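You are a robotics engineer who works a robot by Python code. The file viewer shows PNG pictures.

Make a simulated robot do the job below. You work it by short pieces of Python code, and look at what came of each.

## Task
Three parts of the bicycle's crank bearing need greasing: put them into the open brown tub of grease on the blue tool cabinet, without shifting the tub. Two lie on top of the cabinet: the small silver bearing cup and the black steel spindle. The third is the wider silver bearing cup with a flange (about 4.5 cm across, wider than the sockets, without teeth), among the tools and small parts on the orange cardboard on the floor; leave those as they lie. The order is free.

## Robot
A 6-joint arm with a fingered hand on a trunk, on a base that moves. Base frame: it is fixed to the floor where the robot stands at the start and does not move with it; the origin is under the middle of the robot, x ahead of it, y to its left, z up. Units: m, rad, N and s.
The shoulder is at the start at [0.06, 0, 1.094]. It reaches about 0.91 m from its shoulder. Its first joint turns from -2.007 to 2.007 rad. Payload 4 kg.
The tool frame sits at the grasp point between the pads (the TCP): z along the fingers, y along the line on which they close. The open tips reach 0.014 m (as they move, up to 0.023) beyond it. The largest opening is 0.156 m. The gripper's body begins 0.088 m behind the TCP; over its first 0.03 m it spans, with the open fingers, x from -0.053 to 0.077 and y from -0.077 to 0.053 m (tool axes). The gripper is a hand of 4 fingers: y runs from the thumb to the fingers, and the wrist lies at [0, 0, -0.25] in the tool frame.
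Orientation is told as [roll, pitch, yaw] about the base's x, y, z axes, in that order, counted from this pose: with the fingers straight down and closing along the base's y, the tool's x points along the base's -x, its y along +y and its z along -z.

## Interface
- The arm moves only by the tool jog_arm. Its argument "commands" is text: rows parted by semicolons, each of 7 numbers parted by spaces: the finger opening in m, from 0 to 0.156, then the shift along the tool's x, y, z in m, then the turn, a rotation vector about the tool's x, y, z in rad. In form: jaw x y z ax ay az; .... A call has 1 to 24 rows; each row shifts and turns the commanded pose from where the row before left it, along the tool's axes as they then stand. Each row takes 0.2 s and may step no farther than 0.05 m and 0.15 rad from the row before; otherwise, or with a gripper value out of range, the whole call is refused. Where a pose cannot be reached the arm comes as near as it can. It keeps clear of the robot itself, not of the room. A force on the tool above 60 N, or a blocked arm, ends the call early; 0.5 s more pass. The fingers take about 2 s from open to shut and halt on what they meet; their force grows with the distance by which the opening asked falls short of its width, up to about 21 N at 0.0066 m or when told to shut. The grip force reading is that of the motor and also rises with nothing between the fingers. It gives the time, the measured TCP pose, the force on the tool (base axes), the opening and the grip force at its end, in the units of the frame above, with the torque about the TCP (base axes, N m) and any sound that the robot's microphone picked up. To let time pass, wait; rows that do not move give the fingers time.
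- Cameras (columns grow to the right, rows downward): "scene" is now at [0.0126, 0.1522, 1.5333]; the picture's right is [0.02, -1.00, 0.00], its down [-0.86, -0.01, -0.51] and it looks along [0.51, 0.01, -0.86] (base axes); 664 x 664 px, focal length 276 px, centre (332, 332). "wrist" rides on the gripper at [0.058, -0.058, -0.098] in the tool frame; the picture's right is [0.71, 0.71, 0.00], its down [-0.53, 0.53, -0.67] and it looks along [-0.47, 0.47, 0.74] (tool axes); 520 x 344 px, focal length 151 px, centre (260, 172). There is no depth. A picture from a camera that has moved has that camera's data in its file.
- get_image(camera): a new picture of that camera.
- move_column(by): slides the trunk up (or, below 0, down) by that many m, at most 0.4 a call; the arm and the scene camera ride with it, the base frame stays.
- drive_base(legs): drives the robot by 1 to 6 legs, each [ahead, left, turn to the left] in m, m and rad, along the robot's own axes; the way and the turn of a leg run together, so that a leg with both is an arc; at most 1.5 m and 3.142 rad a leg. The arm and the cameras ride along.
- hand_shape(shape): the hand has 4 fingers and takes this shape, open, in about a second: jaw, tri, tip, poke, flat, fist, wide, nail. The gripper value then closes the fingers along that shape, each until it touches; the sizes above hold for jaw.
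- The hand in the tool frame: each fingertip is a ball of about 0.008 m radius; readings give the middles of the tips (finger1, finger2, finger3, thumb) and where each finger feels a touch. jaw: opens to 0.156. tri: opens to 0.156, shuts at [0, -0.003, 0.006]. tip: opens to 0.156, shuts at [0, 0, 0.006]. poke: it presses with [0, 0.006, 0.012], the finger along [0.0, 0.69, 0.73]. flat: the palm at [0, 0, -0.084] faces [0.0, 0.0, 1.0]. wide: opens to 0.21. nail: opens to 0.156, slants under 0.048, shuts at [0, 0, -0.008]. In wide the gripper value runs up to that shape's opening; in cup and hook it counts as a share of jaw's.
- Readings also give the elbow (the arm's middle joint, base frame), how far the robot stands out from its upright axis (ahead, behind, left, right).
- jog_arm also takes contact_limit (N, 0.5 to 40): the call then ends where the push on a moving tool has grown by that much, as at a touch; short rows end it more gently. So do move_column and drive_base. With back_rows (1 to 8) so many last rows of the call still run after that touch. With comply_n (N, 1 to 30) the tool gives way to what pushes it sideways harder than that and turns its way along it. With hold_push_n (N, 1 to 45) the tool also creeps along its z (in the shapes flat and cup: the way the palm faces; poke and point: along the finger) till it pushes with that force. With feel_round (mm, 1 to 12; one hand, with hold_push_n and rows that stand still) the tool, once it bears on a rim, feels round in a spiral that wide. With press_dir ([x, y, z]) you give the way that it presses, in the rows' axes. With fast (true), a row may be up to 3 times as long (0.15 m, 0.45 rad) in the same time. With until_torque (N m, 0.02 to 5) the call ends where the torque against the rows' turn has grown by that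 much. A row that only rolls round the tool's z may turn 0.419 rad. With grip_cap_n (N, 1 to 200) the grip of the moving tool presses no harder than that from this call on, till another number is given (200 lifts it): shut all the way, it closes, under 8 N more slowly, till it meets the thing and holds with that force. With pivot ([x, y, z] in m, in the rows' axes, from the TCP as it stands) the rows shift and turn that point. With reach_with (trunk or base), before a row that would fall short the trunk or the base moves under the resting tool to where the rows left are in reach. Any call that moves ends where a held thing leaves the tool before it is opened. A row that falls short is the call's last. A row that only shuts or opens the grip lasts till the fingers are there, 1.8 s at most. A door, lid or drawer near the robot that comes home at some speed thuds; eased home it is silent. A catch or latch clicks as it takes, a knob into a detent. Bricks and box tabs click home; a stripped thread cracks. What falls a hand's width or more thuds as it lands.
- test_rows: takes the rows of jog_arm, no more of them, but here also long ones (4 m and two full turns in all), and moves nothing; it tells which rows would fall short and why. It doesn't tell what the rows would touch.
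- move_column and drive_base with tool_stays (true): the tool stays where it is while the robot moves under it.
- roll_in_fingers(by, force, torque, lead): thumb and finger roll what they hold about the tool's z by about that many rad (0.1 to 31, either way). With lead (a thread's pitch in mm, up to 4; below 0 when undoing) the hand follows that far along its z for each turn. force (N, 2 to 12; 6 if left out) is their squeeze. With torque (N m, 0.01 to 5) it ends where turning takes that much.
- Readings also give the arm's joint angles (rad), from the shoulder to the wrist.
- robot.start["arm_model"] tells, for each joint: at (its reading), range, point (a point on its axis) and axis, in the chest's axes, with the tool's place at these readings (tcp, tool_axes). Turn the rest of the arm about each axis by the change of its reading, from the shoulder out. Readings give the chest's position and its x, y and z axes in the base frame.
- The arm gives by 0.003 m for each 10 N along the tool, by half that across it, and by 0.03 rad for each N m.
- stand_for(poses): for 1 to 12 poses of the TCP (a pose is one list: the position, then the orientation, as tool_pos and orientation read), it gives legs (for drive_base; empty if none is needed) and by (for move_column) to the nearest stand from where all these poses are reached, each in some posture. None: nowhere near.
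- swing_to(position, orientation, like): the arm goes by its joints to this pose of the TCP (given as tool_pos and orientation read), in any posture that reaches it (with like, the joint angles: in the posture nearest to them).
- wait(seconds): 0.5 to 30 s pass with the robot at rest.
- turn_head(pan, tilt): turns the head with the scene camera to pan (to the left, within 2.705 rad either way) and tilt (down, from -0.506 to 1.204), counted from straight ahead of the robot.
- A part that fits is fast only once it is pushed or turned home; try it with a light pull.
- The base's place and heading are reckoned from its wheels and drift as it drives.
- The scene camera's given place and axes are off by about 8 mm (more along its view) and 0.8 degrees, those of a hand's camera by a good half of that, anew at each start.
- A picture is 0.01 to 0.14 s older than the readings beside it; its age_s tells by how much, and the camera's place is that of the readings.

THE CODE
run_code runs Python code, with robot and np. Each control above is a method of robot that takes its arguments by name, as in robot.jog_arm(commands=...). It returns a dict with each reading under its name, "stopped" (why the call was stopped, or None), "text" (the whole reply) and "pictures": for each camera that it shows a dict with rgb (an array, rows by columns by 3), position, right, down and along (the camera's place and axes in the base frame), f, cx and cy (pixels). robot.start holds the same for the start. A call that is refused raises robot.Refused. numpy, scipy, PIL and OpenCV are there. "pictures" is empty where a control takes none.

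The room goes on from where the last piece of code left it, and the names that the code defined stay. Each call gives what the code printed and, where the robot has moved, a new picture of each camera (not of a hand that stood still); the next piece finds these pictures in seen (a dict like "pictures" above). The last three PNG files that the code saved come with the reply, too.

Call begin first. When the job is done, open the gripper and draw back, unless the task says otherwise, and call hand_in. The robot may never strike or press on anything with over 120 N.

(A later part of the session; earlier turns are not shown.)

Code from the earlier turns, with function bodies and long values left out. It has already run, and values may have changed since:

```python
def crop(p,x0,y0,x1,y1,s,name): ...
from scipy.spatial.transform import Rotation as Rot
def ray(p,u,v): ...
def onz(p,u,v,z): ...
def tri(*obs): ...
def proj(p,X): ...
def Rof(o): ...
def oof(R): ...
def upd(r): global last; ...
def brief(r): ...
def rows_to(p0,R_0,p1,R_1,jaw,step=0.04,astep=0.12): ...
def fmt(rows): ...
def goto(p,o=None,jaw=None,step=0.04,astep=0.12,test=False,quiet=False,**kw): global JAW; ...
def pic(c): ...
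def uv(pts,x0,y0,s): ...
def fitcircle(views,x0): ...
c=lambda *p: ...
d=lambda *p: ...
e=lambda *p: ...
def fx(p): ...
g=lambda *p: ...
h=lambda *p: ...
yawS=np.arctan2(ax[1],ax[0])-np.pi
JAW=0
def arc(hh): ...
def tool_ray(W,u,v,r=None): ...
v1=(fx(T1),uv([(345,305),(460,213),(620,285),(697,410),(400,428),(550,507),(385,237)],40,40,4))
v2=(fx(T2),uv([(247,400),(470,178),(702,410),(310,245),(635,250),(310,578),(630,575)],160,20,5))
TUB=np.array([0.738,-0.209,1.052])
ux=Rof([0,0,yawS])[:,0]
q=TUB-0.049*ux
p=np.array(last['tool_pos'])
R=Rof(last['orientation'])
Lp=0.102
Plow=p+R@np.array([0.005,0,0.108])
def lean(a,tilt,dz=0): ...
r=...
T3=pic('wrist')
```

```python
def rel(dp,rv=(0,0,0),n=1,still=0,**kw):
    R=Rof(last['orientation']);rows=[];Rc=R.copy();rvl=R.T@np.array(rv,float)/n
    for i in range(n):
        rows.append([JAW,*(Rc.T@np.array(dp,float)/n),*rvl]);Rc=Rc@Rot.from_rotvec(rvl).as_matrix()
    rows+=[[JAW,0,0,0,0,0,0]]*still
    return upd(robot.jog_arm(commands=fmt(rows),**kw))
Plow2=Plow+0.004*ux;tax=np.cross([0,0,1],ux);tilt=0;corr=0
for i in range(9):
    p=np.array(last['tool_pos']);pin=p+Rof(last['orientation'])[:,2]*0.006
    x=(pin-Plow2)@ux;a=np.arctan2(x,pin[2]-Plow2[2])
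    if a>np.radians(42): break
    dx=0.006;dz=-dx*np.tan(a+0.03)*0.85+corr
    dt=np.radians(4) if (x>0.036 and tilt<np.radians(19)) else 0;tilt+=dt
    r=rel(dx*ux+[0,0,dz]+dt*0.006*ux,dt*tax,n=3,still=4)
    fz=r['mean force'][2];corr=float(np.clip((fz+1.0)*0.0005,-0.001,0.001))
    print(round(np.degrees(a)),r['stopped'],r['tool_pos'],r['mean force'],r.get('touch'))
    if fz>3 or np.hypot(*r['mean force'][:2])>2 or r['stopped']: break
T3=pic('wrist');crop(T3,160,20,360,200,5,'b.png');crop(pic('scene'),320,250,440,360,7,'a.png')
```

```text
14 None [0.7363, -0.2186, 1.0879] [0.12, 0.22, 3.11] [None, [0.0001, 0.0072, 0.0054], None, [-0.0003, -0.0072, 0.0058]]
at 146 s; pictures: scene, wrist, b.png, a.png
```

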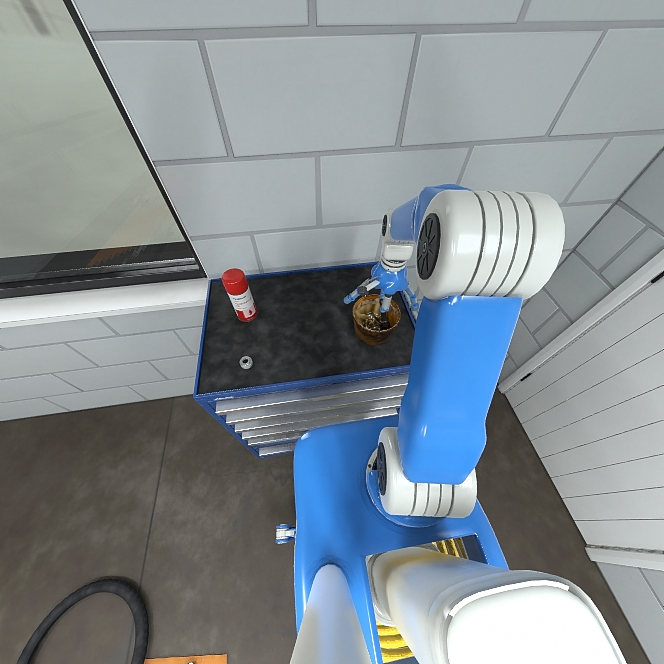

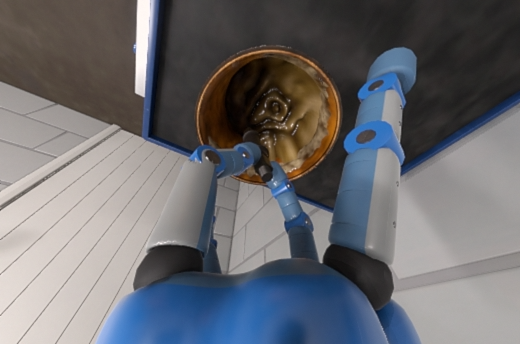

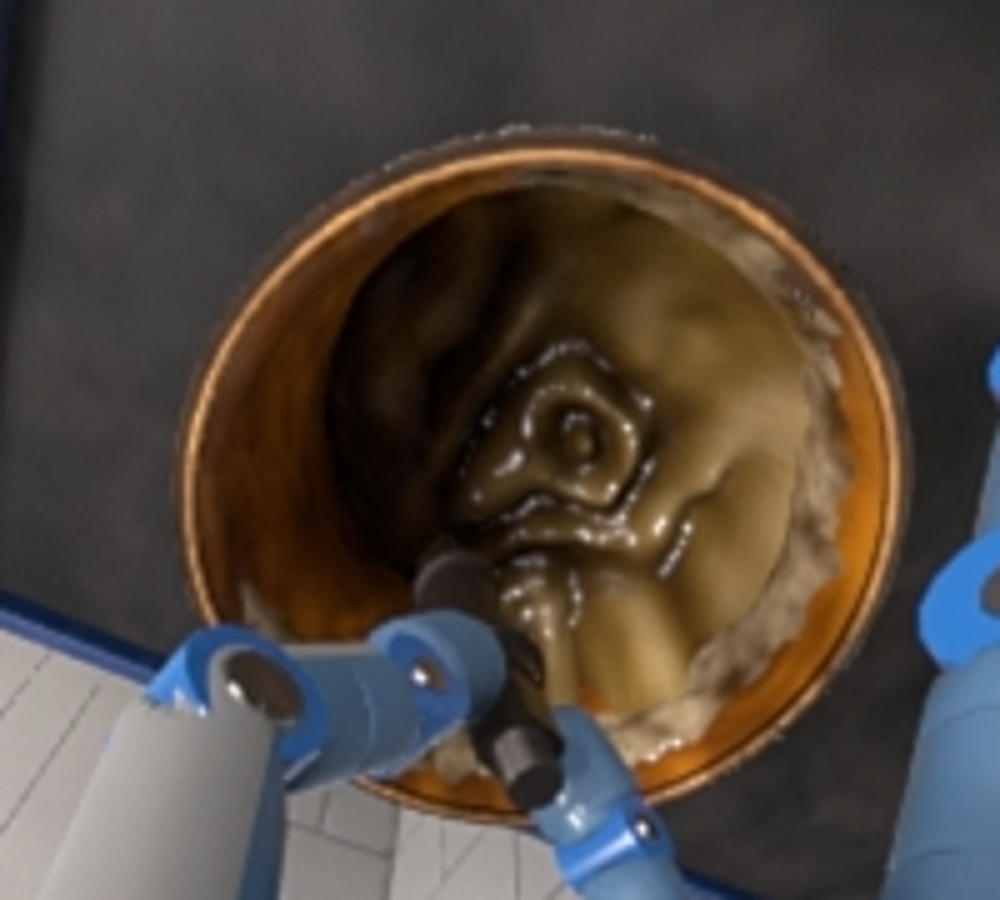

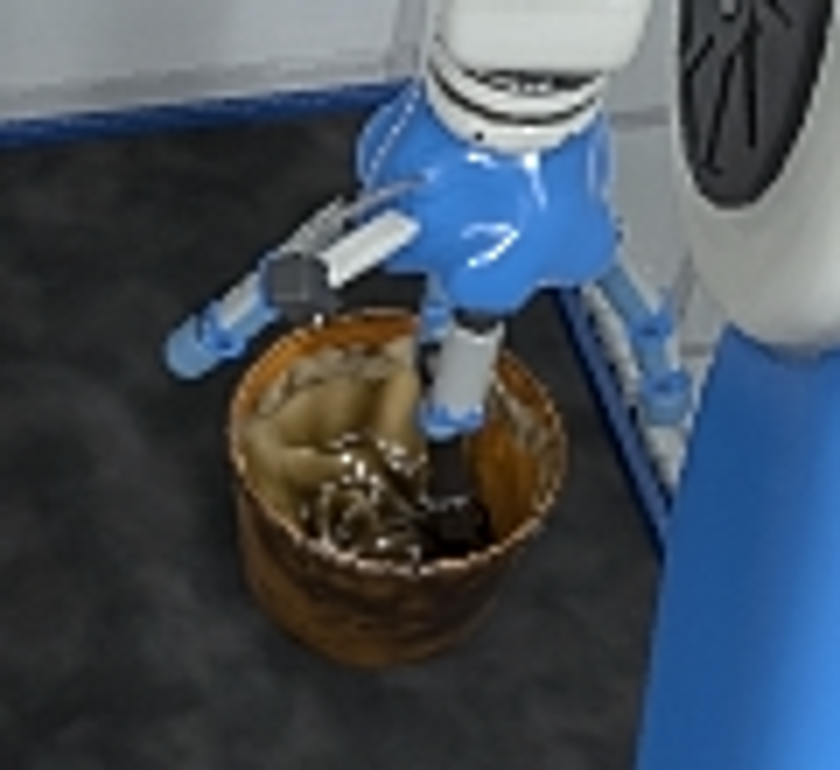

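```python
for px in uv([(535,787),(460,598)],160,20,5):
    o,dd=tool_ray(T3,*px);print(o+dd*(0-o[1])/dd[1])
r=upd(robot.wait(seconds=1));brief(r);print(r['fingertips'])
v3=(fx(T3),uv([(182,490),(545,140),(905,470),(300,240),(790,225),(810,710),(480,828)],160,20,5))
print(fitcircle([v1,v2,v3],[0.75,-0.2,1.06,0.07]))
```

```text
[ 0.006  0.    -0.018]
[-0.0162  0.      0.0645]
{'t': 146.8, 'stopped': None, 'tool_pos': [0.7362, -0.2187, 1.0879], 'orientation': [-0.003, 0.002, -1.931], 'contact_force': [-0.5, 0.7, 3.0], 'wrist_torque': [-0.06, 0.02, 0.03], 'width': 0.0107, 'grip_force': 12.0, 'joint angles': [0.19, 0.374, 0.0, 1.838, 0.002, 0.932, 0.07], 'robot x, y, heading': [0.2472, -0.0857, -0.102], 'chest position': [0.2466, -0.0857, 1.2421]}
   mean force [-0.01, 0.45, 2.96]
   touch [None, [0.0001, 0.0075, 0.0064], None, [0.0001, -0.0072, 0.0065]]
[[0.1016, -0.0003, 0.0001], [-0.001, 0.0114, 0.0051], [-0.0892, -0.0001, 0.005], [-0.0001, -0.0119, 0.0055]]
(array([ 0.7379, -0.2094,  1.0522,  0.0695]), np.float64(0.003285336799705496))
at 147 s; pictures: scene, wrist
```

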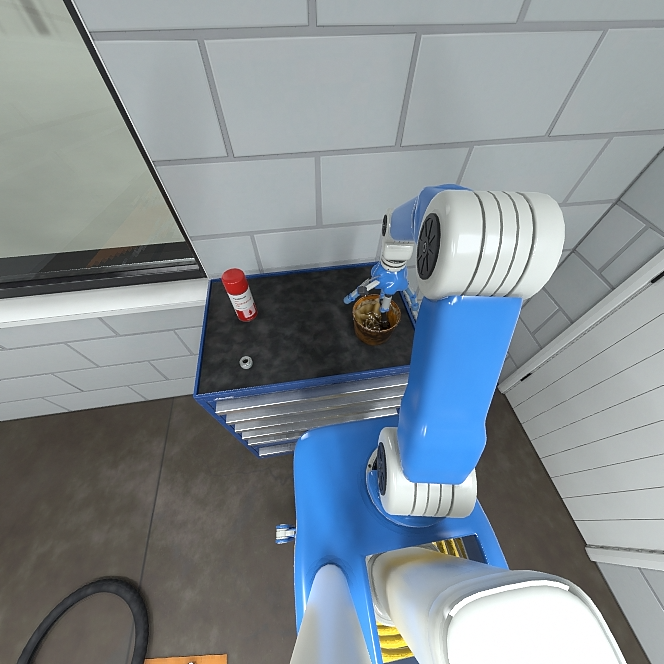

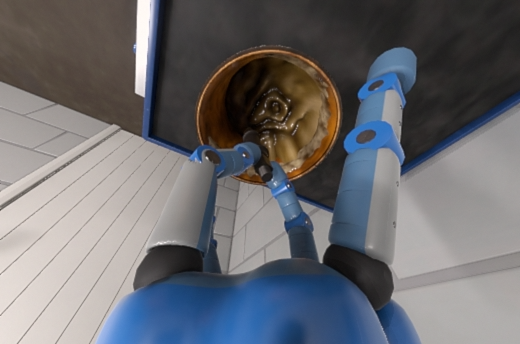

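```python
Plow2=Plow+0.007*ux;corr=0.0012
for i in range(9):
    p=np.array(last['tool_pos']);pin=p+Rof(last['orientation'])[:,2]*0.006
    x=(pin-Plow2)@ux;a=np.arctan2(x,pin[2]-Plow2[2])
    if a>np.radians(40): break
    dx=0.006;dz=-dx*np.tan(a+0.03)*0.85+corr
    dt=np.radians(4) if (x>0.034 and tilt<np.radians(19)) else 0;tilt+=dt
    r=rel(dx*ux+[0,0,dz]+dt*0.006*ux,dt*tax,n=3,still=4)
    fz=r['mean force'][2];corr=float(np.clip((fz+1.0)*0.0004,-0.001,0.001))
    print(round(np.degrees(a)),r['stopped'],r['tool_pos'],r['mean force'],r.get('touch'))
    if fz>3.5 or np.hypot(*r['mean force'][:2])>2 or r['stopped']: break
T3=pic('wrist');crop(T3,160,20,360,200,5,'b.png');crop(pic('scene'),320,250,440,360,7,'a.png')
```

```text
16 None [0.7376, -0.2126, 1.0881] [0.35, -0.41, -0.55] [None, [-0.0001, 0.0075, 0.0068], None, [0.0002, -0.0075, 0.0062]]
19 None [0.7389, -0.209, 1.0853] [-0.2, -0.11, -0.7] [None, [-0.0006, 0.0072, 0.0054], None, [0.0001, -0.0063, 0.0062]]
21 None [0.7406, -0.2005, 1.0833] [0.27, 0.4, 0.57] [None, [0.0, 0.0069, 0.0057], None, [0.0002, -0.0063, 0.006]]
26 None [0.7453, -0.1964, 1.082] [0.03, -0.07, -0.1] [None, [-0.0004, 0.0072, 0.0062], None, [0.0, -0.007, 0.0058]]
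28 None [0.7471, -0.1894, 1.0794] [0.37, 0.54, 0.9] [None, [-0.0004, 0.007, 0.0057], None, [-0.0001, -0.0073, 0.0058]]
32 None [0.7494, -0.1843, 1.0764] [-0.22, -0.06, -1.1] [None, [-0.0009, 0.0066, 0.0055], None, [-0.0004, -0.0074, 0.0061]]
35 None [0.7504, -0.1773, 1.0721] [0.21, 0.11, -0.34] [None, [-0.001, 0.0067, 0.0056], None, [0.0003, -0.0067, 0.0053]]
39 None [0.754, -0.1712, 1.0688] [0.17, 0.01, -0.6] [None, [0.0002, 0.0072, 0.0055], None, [-0.0003, -0.0072, 0.0064]]
at 159 s; pictures: scene, wrist, b.png, a.png
```

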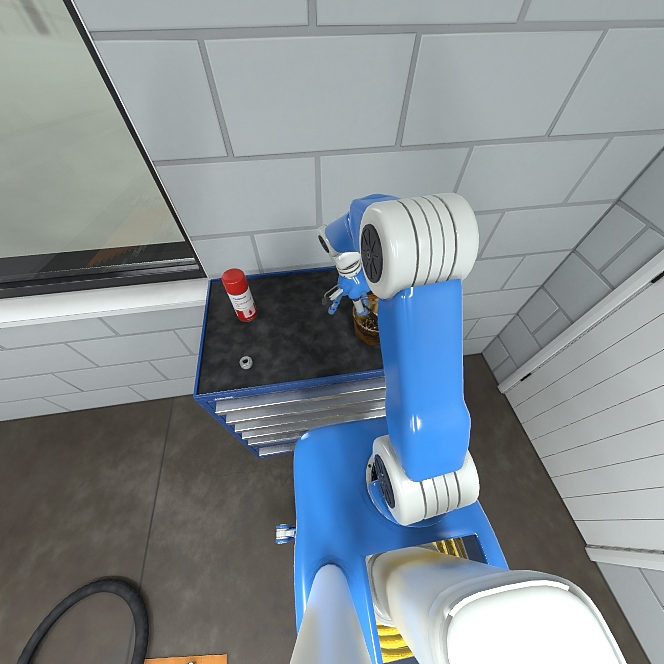

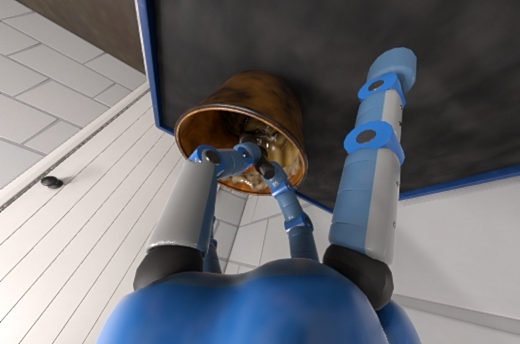

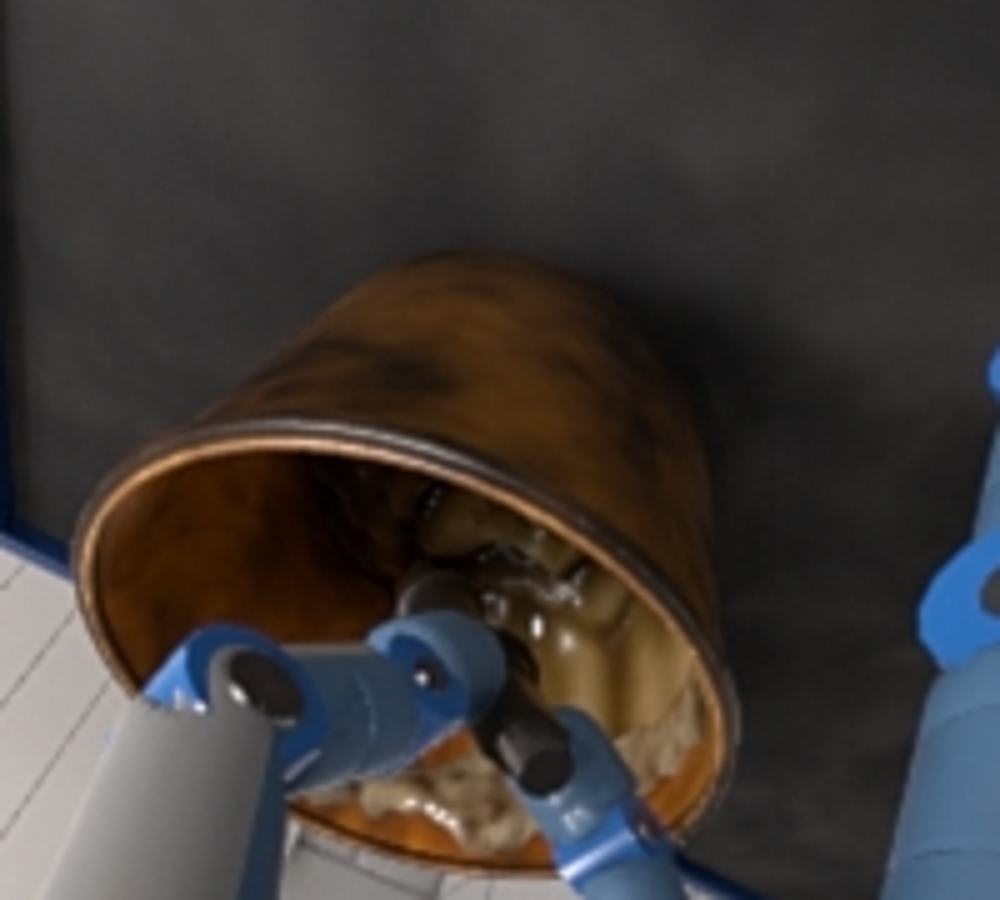

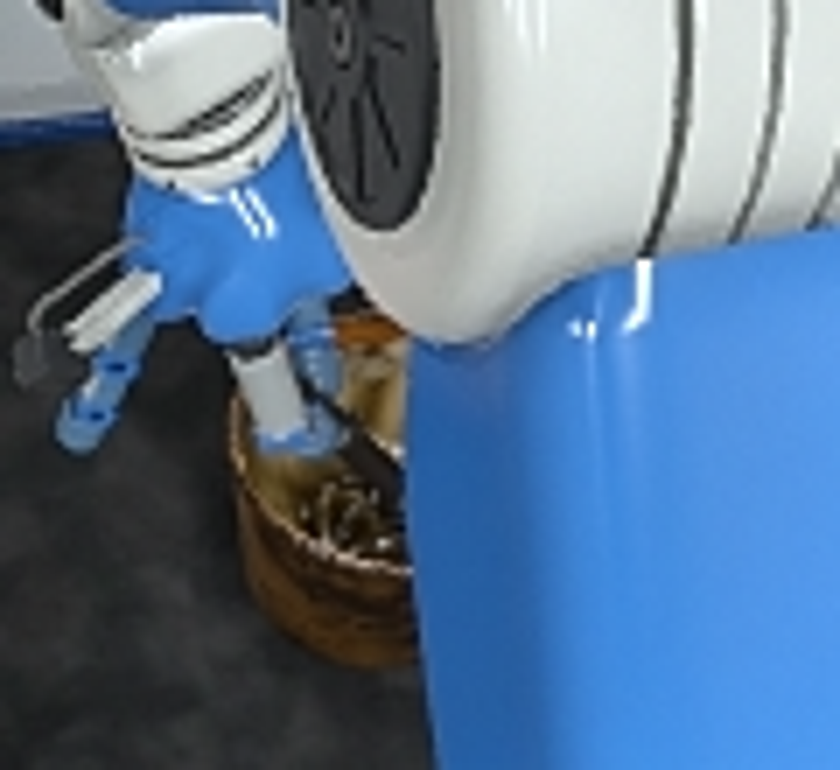

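```python
r=upd(robot.jog_arm(commands="0.016 0 0 0 0 0 0; 0.016 0 0 0 0 0 0; 0.024 0 0 0 0 0 0; 0.024 0 0 0 0 0 0; 0.024 0 0 0 0 0 0"));JAW=0.024;brief(r)
r=upd(robot.wait(seconds=0.7));brief(r);print(r['fingertips'])
T3=pic('wrist');crop(T3,160,20,360,200,5,'b.png')
```

```text
{'t': 160.9, 'stopped': None, 'tool_pos': [0.755, -0.1733, 1.0659], 'orientation': [0.0, -0.346, -1.928], 'contact_force': [1.0, 0.2, 0.2], 'wrist_torque': [0.02, -0.05, 0.02], 'width': 0.0247, 'grip_force': 0.1, 'joint angles': [-0.096, 0.51, 0.0, 1.745, -0.377, 1.044, 0.574], 'robot x, y, heading': [0.2472, -0.0857, -0.102], 'chest position': [0.2468, -0.0858, 1.2421]}
   mean force [0.07, 0.19, -0.16]
   joints allow a turn about the tool's z of [2.443, -3.491]
{'t': 161.6, 'stopped': None, 'tool_pos': [0.7549, -0.1733, 1.066], 'orientation': [0.0, -0.346, -1.928], 'contact_force': [-0.1, -0.1, 1.0], 'wrist_torque': [-0.02, -0.03, 0.02], 'width': 0.0247, 'grip_force': 0.1, 'joint angles': [-0.096, 0.51, 0.0, 1.745, -0.377, 1.044, 0.574], 'robot x, y, heading': [0.2472, -0.0857, -0.102], 'chest position': [0.2467, -0.0858, 1.2421]}
   mean force [-0.1, 0.1, -0.12]
[[0.1151, -0.0001, -0.0121], [0.0005, 0.0204, 0.0056], [-0.1141, -0.0002, -0.011], [0.0001, -0.0194, 0.0049]]
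at 162 s; pictures: scene, wrist, b.png
```

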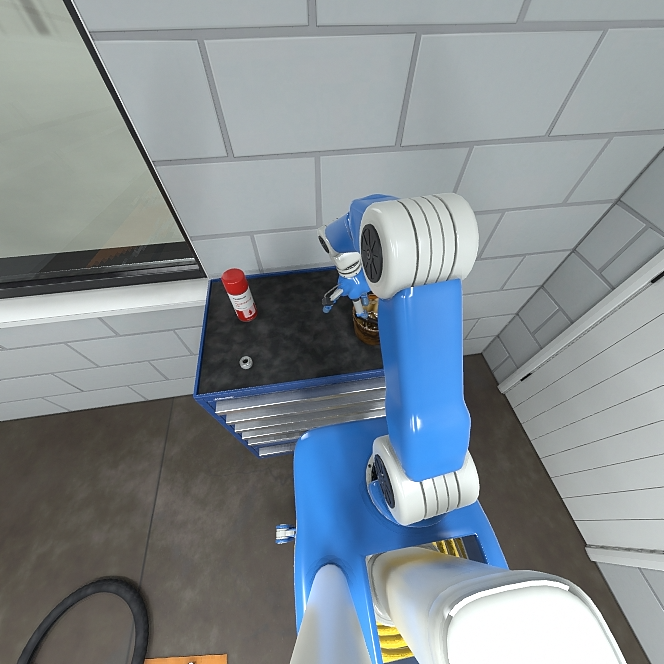

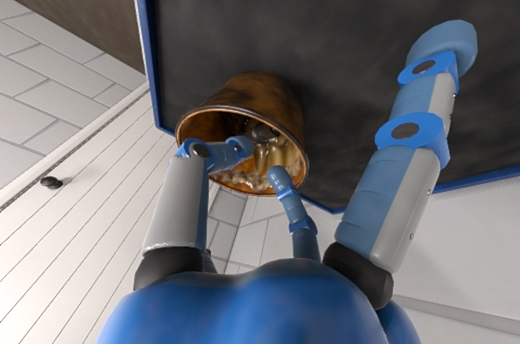

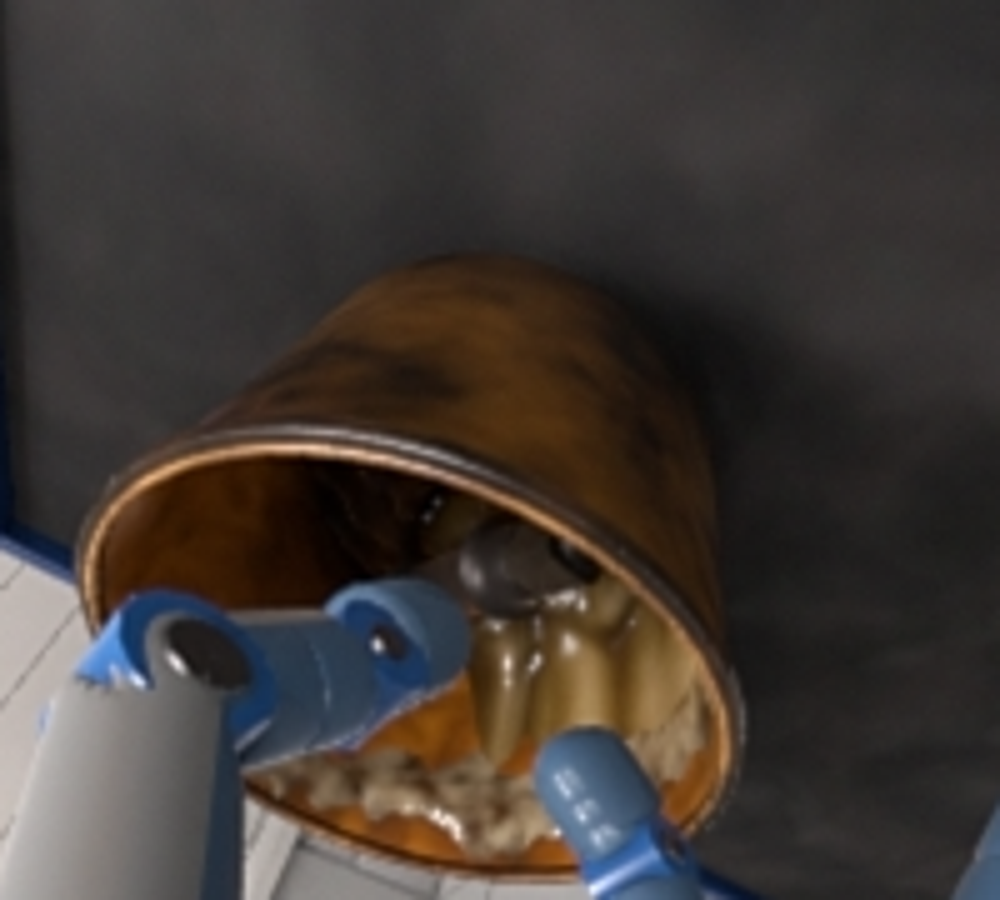

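```python
p=np.array(last['tool_pos'])
goto(p+[0,0,0.07],step=0.01,quiet=True)
goto([0.76,-0.205,1.17],[0,0,-0.9],step=0.02)
T4=pic('wrist');crop(T4,160,0,360,180,5,'b.png');crop(pic('scene'),320,250,440,360,7,'a.png')
```

```text
{'t': 166.0, 'stopped': None, 'tool_pos': [0.7601, -0.2048, 1.1699], 'orientation': [0.0, -0.002, -0.895], 'contact_force': [0.1, -0.3, 0.2], 'wrist_torque': [0.01, 0.01, 0.04], 'width': 0.0247, 'grip_force': 0.0, 'joint angles': [0.145, 0.316, 0.0, 1.662, -0.002, 1.161, -0.916], 'robot x, y, heading': [0.2472, -0.0857, -0.102], 'chest position': [0.2471, -0.0854, 1.2421]}
   joints allow a turn about the tool's z of [3.84, -2.094]
at 166 s; pictures: scene, wrist, b.png, a.png
```

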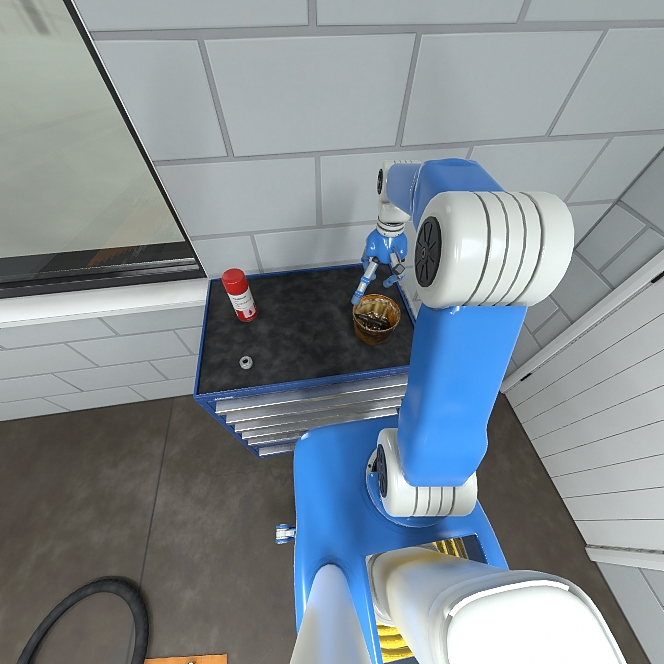

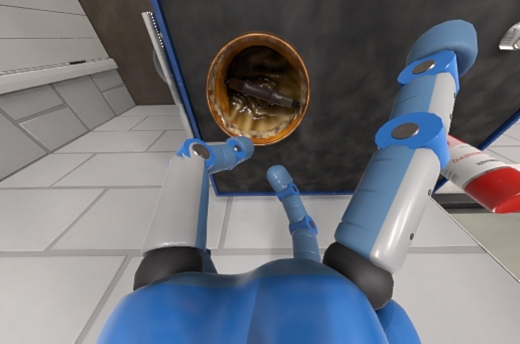

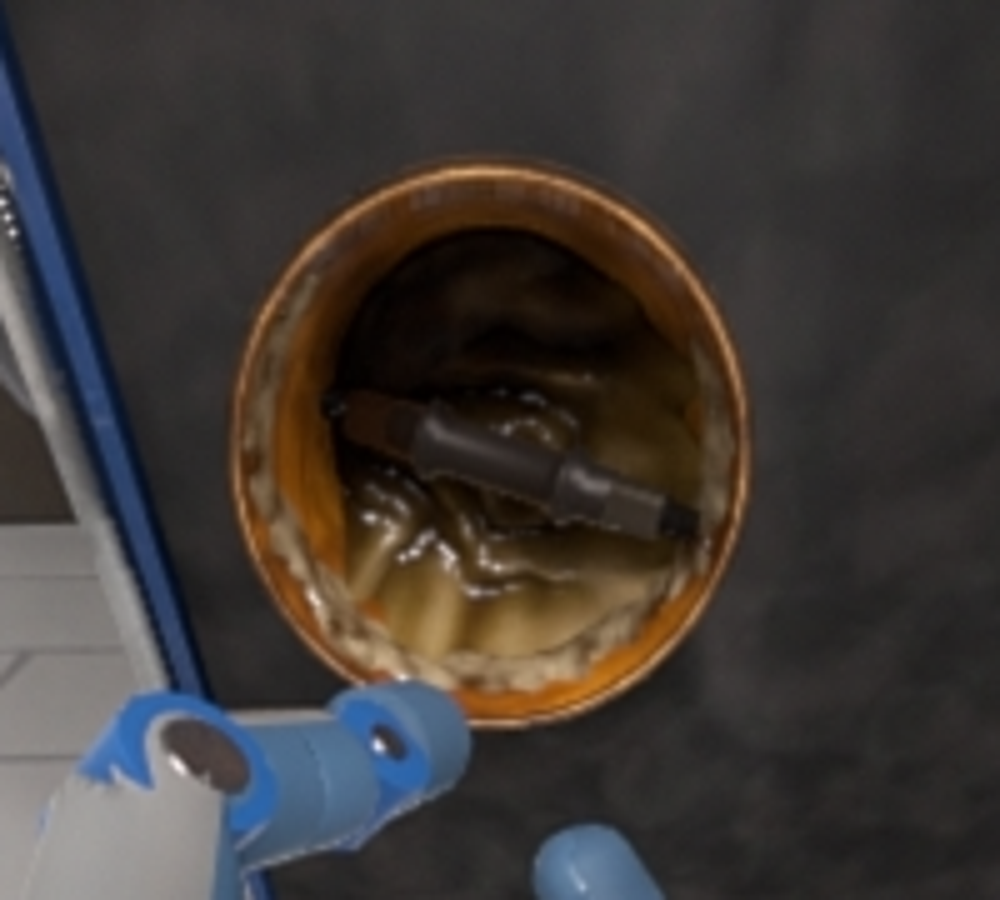

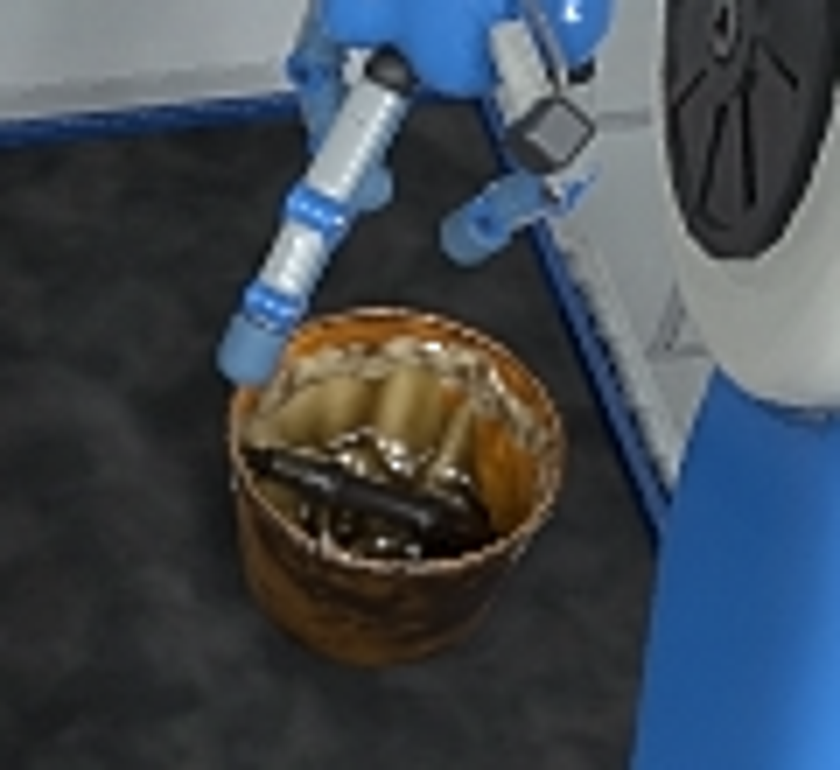

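```python
goto([0.72,0.02,1.17],[0,0,-0.5],step=0.03,quiet=True)
r=upd(robot.hand_shape(shape='jaw'));JAW=0.07
goto([0.69,0.19,1.12],[0,0,-0.3],step=0.025,jaw=0.07);K1=pic('wrist')
goto([0.71,0.19,1.04],[0,0,-0.3],step=0.015);K2=pic('wrist')
crop(K1,200,70,320,190,7,'a.png');crop(K2,200,70,320,190,7,'b.png')
```

```text
{'t': 171.4, 'stopped': None, 'tool_pos': [0.6914, 0.191, 1.1171], 'orientation': [0.001, -0.002, -0.294], 'contact_force': [0.2, 0.0, 0.0], 'wrist_torque': [0.02, 0.03, -0.02], 'width': 0.0713, 'grip_force': 0.0, 'joint angles': [-0.731, 0.41, 0.0, 1.688, 0.0, 1.042, -0.642], 'robot x, y, heading': [0.2472, -0.0857, -0.102], 'chest position': [0.2455, -0.0855, 1.2416]}
   joints allow a turn about the tool's z of [3.665, -2.269]
{'t': 173.1, 'stopped': None, 'tool_pos': [0.7085, 0.1889, 1.0433], 'orientation': [0.003, 0.002, -0.304], 'contact_force': [-1.4, 0.7, 0.6], 'wrist_torque': [0.0, 0.01, 0.04], 'width': 0.0699, 'grip_force': 0.1, 'joint angles': [-0.705, 0.564, 0.0, 1.688, 0.003, 0.89, -0.66], 'robot x, y, heading': [0.2472, -0.0857, -0.102], 'chest position': [0.2451, -0.0855, 1.2416]}
   joints allow a turn about the tool's z of [3.665, -2.269]
at 173 s; pictures: scene, wrist, a.png, b.png
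```

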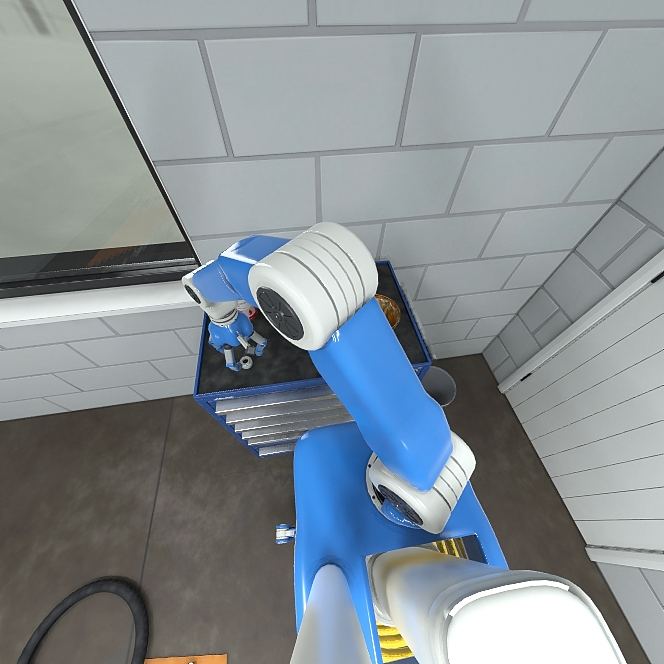

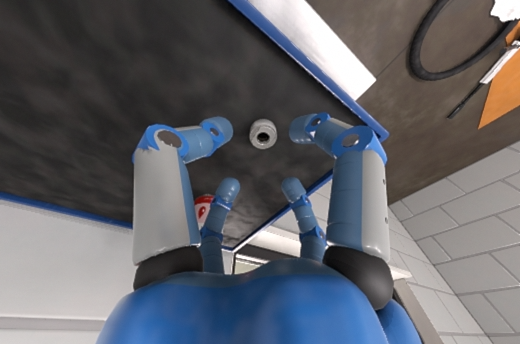

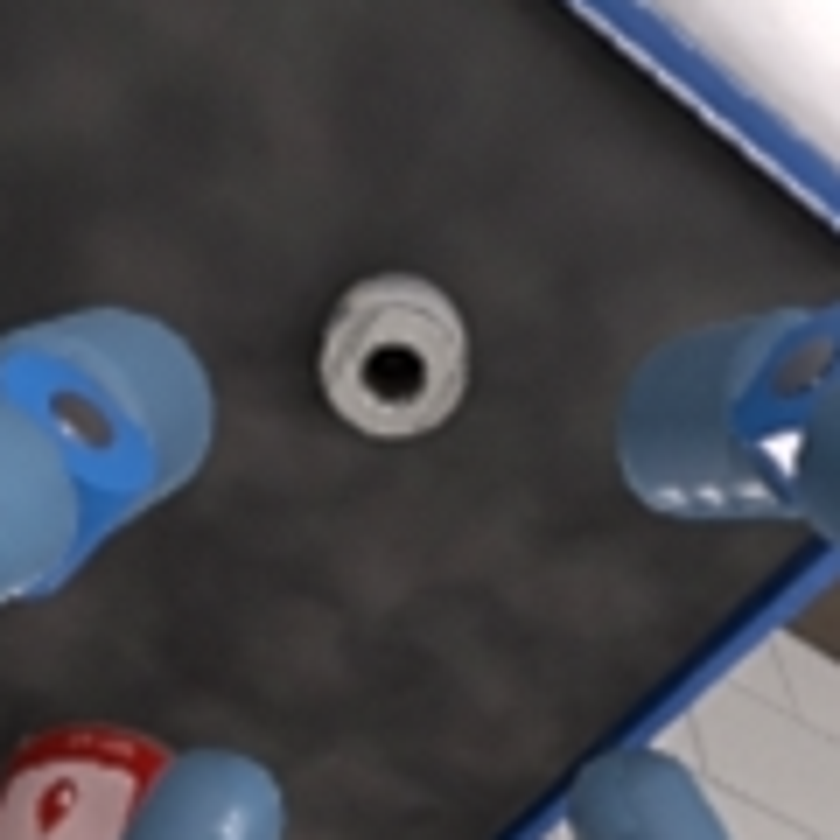

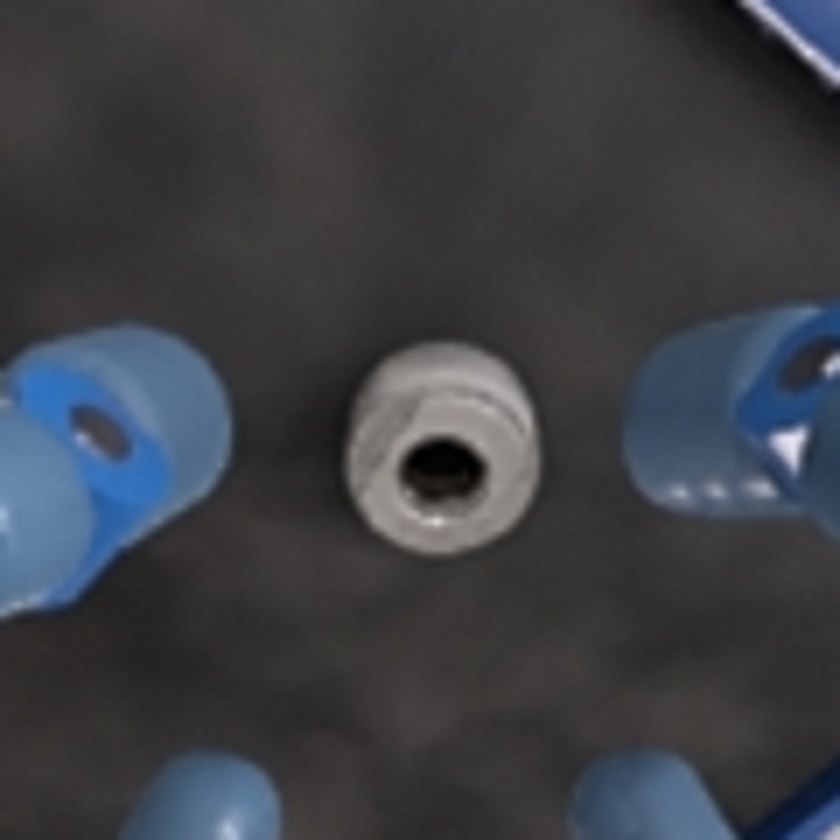

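```python
k=lambda *p:uv([p],200,70,7)[0]
print(tri((fx(K1),*k(394,375)),(fx(K2),*k(443,477))))
for z in (0.975,0.98,0.985):
    print(onz(fx(K1),*k(394,375),z),onz(fx(K2),*k(443,477),z),np.linalg.norm(onz(fx(K2),*k(345,465),z)-onz(fx(K2),*k(542,465),z)), onz(fx(K2),*k(443,340),0.96))
Q=onz(fx(K2),*k(443,477),0.98)
goto([Q[0],Q[1],1.005],[0,0,-0.3],step=0.008,jaw=0.06)
K3=pic('wrist');crop(K3,200,90,320,210,7,'b.png')
```

```text
(array([0.7154, 0.195 , 0.9803]), [0.001106316634247516, 0.0011063166342473718])
[0.7185 0.1953 0.975 ] [0.717 0.197 0.975] 0.03446209111763082 [0.7007 0.1885 0.96  ]
[0.7164 0.1944 0.98  ] [0.7146 0.1957 0.98  ] 0.0334271934864708 [0.7007 0.1885 0.96  ]
[0.7144 0.1935 0.985 ] [0.7121 0.1943 0.985 ] 0.032392295855310636 [0.7007 0.1885 0.96  ]
{'t': 174.6, 'stopped': None, 'tool_pos': [0.7143, 0.195, 1.0036], 'orientation': [-0.001, 0.0, -0.306], 'contact_force': [0.6, -0.3, 0.1], 'wrist_torque': [-0.04, -0.03, 0.0], 'width': 0.0598, 'grip_force': 0.1, 'joint angles': [-0.707, 0.658, 0.0, 1.665, 0.003, 0.82, -0.658], 'robot x, y, heading': [0.2472, -0.0857, -0.102], 'chest position': [0.2453, -0.0854, 1.2416]}
   joints allow a turn about the tool's z of [3.665, -2.269]
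at 175 s; pictures: scene, wrist, b.png
```

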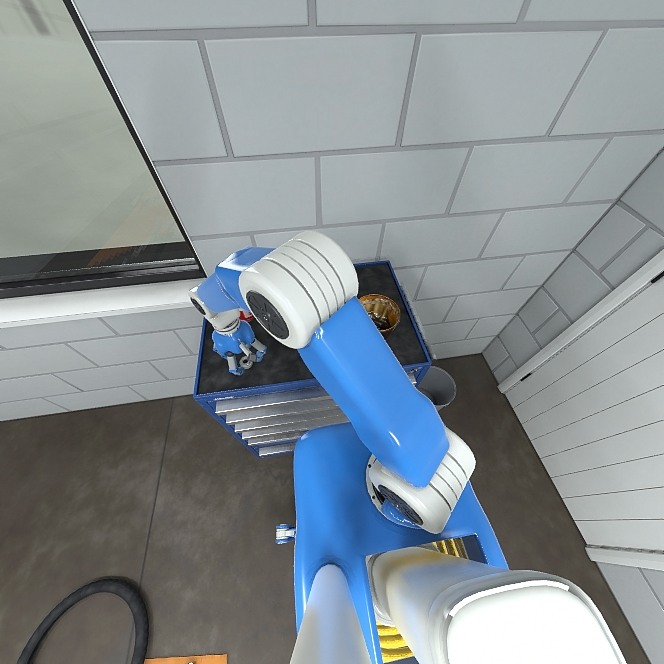

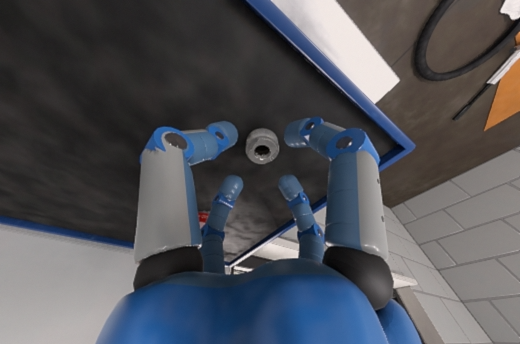

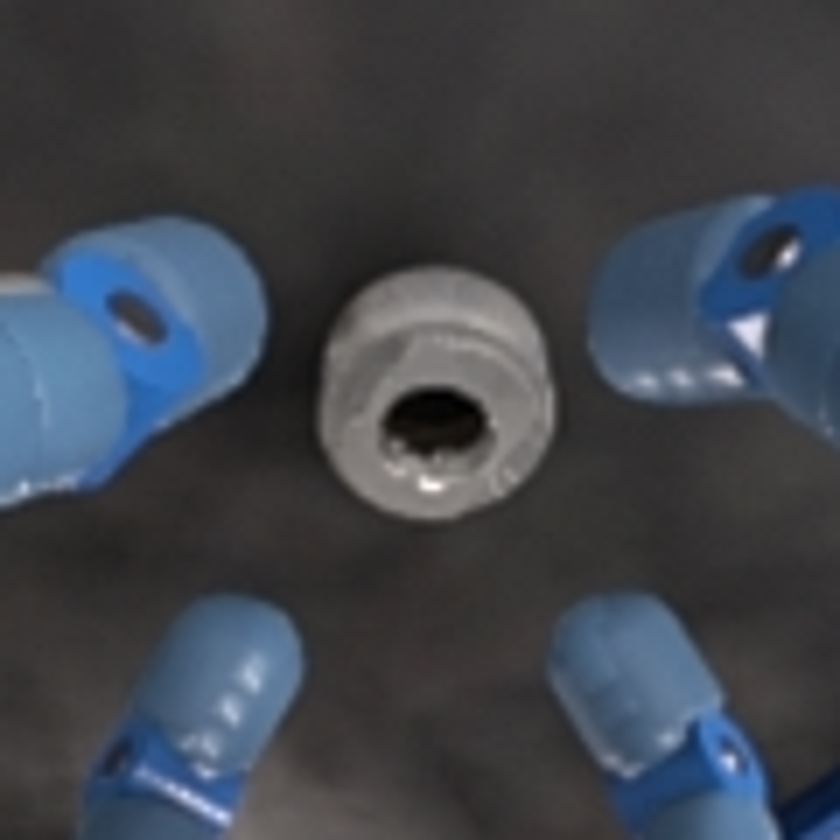

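```python
Q=onz(fx(K3),*uv([(438,433)],200,90,7)[0],0.98);print(Q)
r=goto([Q[0],Q[1],0.972],[0,0,-0.3],step=0.003,contact_limit=3)
r=upd(robot.jog_arm(commands="; ".join(["0 0 0 0 0 0 0"]*4),grip_cap_n=8));JAW=0
r=upd(robot.wait(seconds=1));brief(r);print(r['fingertips'])
r=rel([0,0,0.03],n=6,still=4);brief(r);print(r['fingertips'])
K3=pic('wrist');crop(K3,200,90,320,210,7,'b.png')
```

```text
[0.7124 0.1965 0.98  ]
{'t': 177.4, 'stopped': "stopped in row 11: the force on the tool changed by as much as was asked; the commanded pose now lies on the row's line, as far along as the tool got", 'tool_pos': [0.7108, 0.1966, 0.9756], 'orientation': [0.002, 0.001, -0.295], 'contact_force': [-0.2, 0.6, -0.7], 'wrist_torque': [0.03, 0.0, -0.04], 'width': 0.0602, 'grip_force': 0.1, 'joint angles': [-0.714, 0.714, 0.0, 1.663, 0.003, 0.764, -0.661], 'robot x, y, heading': [0.2472, -0.0857, -0.102], 'chest position': [0.2451, -0.0857, 1.2416]}
   joints allow a turn about the tool's z of [3.665, -2.269]
   stopped in row 11 the force on the tool changed by as much as was asked; the commanded pose now lies on the row's line, as far along as the tool got
{'t': 180.3, 'stopped': None, 'tool_pos': [0.7112, 0.1968, 0.9754], 'orientation': [0.002, 0.001, -0.295], 'contact_force': [1.3, -0.7, 0.1], 'wrist_torque': [-0.06, 0.0, 0.0], 'width': 0.0302, 'grip_force': 5.7, 'joint angles': [-0.714, 0.714, 0.0, 1.662, 0.003, 0.764, -0.661], 'robot x, y, heading': [0.2472, -0.0857, -0.102], 'chest position': [0.2454, -0.0855, 1.2416]}
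   mean force [-0.11, 0.07, 0.02]
   touch [[0.0156, 0.0001, 0.0063], [0.0001, 0.0164, 0.0055], [-0.0169, -0.0004, 0.0055], [-0.0005, -0.0166, 0.0045]]
[[0.0215, 0.0001, 0.0046], [-0.0001, 0.023, 0.0059], [-0.0238, -0.0002, 0.0067], [-0.0004, -0.0218, 0.0069]]
{'t': 182.8, 'stopped': None, 'tool_pos': [0.7123, 0.196, 1.0048], 'orientation': [0.002, 0.001, -0.295], 'contact_force': [-0.2, -0.5, -0.2], 'wrist_torque': [0.0, 0.0, -0.01], 'width': 0.0305, 'grip_force': 7.8, 'joint angles': [-0.712, 0.654, 0.0, 1.667, 0.003, 0.822, -0.661], 'robot x, y, heading': [0.2472, -0.0857, -0.102], 'chest position': [0.2454, -0.0855, 1.2416]}
   mean force [-0.15, -0.16, -0.42]
   touch [[0.0157, 0.0004, 0.0054], [0.0016, 0.0177, 0.0058], [-0.0177, 0.0006, 0.0063], [0.0008, -0.0156, 0.0052]]
   joints allow a turn about the tool's z of [3.665, -2.269]
[[0.0217, 0.0, 0.006], [0.0014, 0.0218, 0.006], [-0.0238, -0.0002, 0.0067], [-0.0004, -0.0218, 0.0069]]
at 183 s; pictures: scene, wrist, b.png
```

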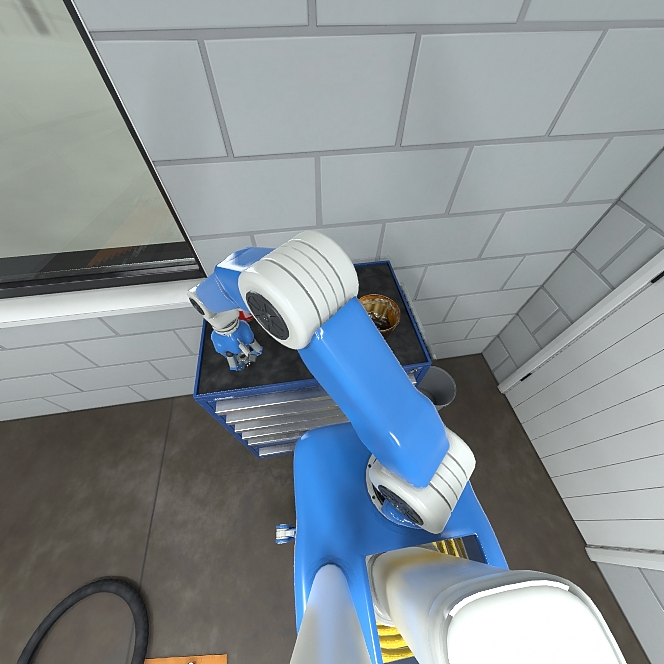

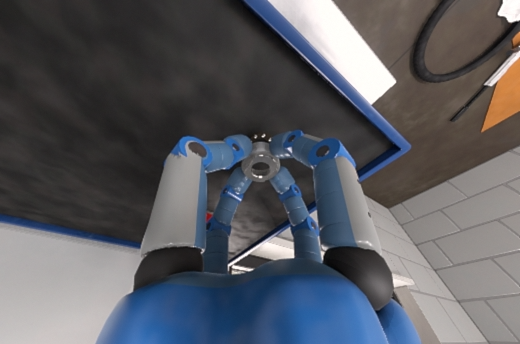

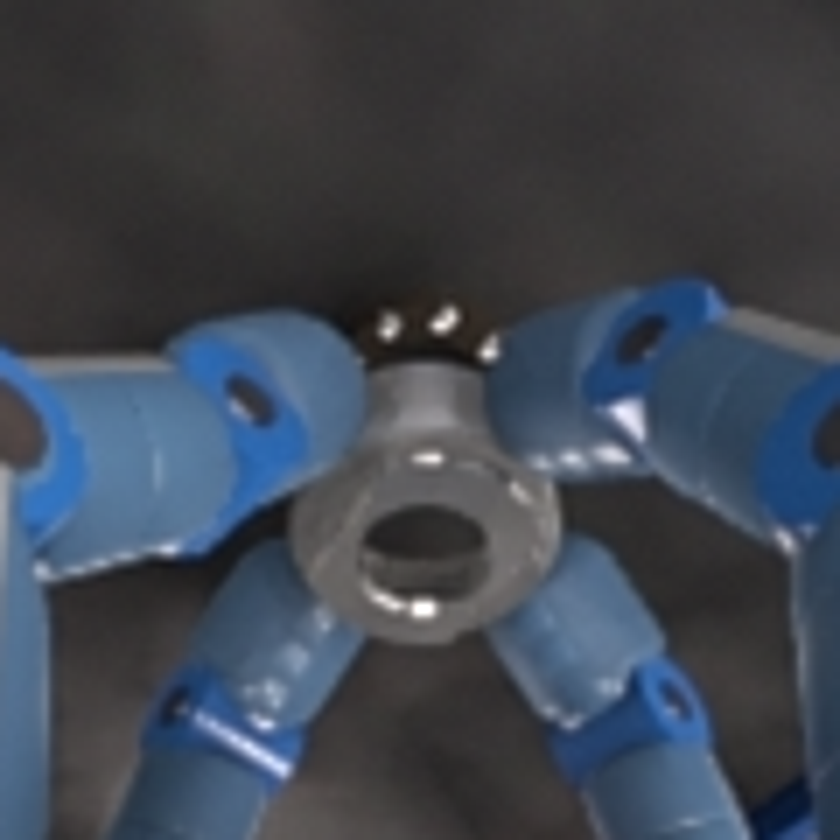

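```python
r=rel([0.03,-0.03,0.04],n=8,still=3);brief(r)
K4=pic('wrist');crop(K4,200,70,340,210,7,'b.png');crop(pic('scene'),200,310,300,410,8,'a.png')
```

```text
{'t': 185.2, 'stopped': None, 'tool_pos': [0.7443, 0.1668, 1.0446], 'orientation': [0.002, 0.002, -0.297], 'contact_force': [0.3, -0.4, 0.1], 'wrist_torque': [0.05, 0.01, -0.03], 'width': 0.031, 'grip_force': 7.5, 'joint angles': [-0.628, 0.611, 0.0, 1.602, 0.003, 0.929, -0.745], 'robot x, y, heading': [0.2472, -0.0857, -0.102], 'chest position': [0.2454, -0.0856, 1.2416]}
   mean force [0.28, 0.01, -0.41]
   touch [[0.0159, -0.0002, 0.006], [0.0006, 0.0174, 0.0055], [-0.0175, 0.0001, 0.0057], [-0.0003, -0.0166, 0.0053]]
   joints allow a turn about the tool's z of [3.665, -2.269]
at 185 s; pictures: scene, wrist, b.png, a.png
```

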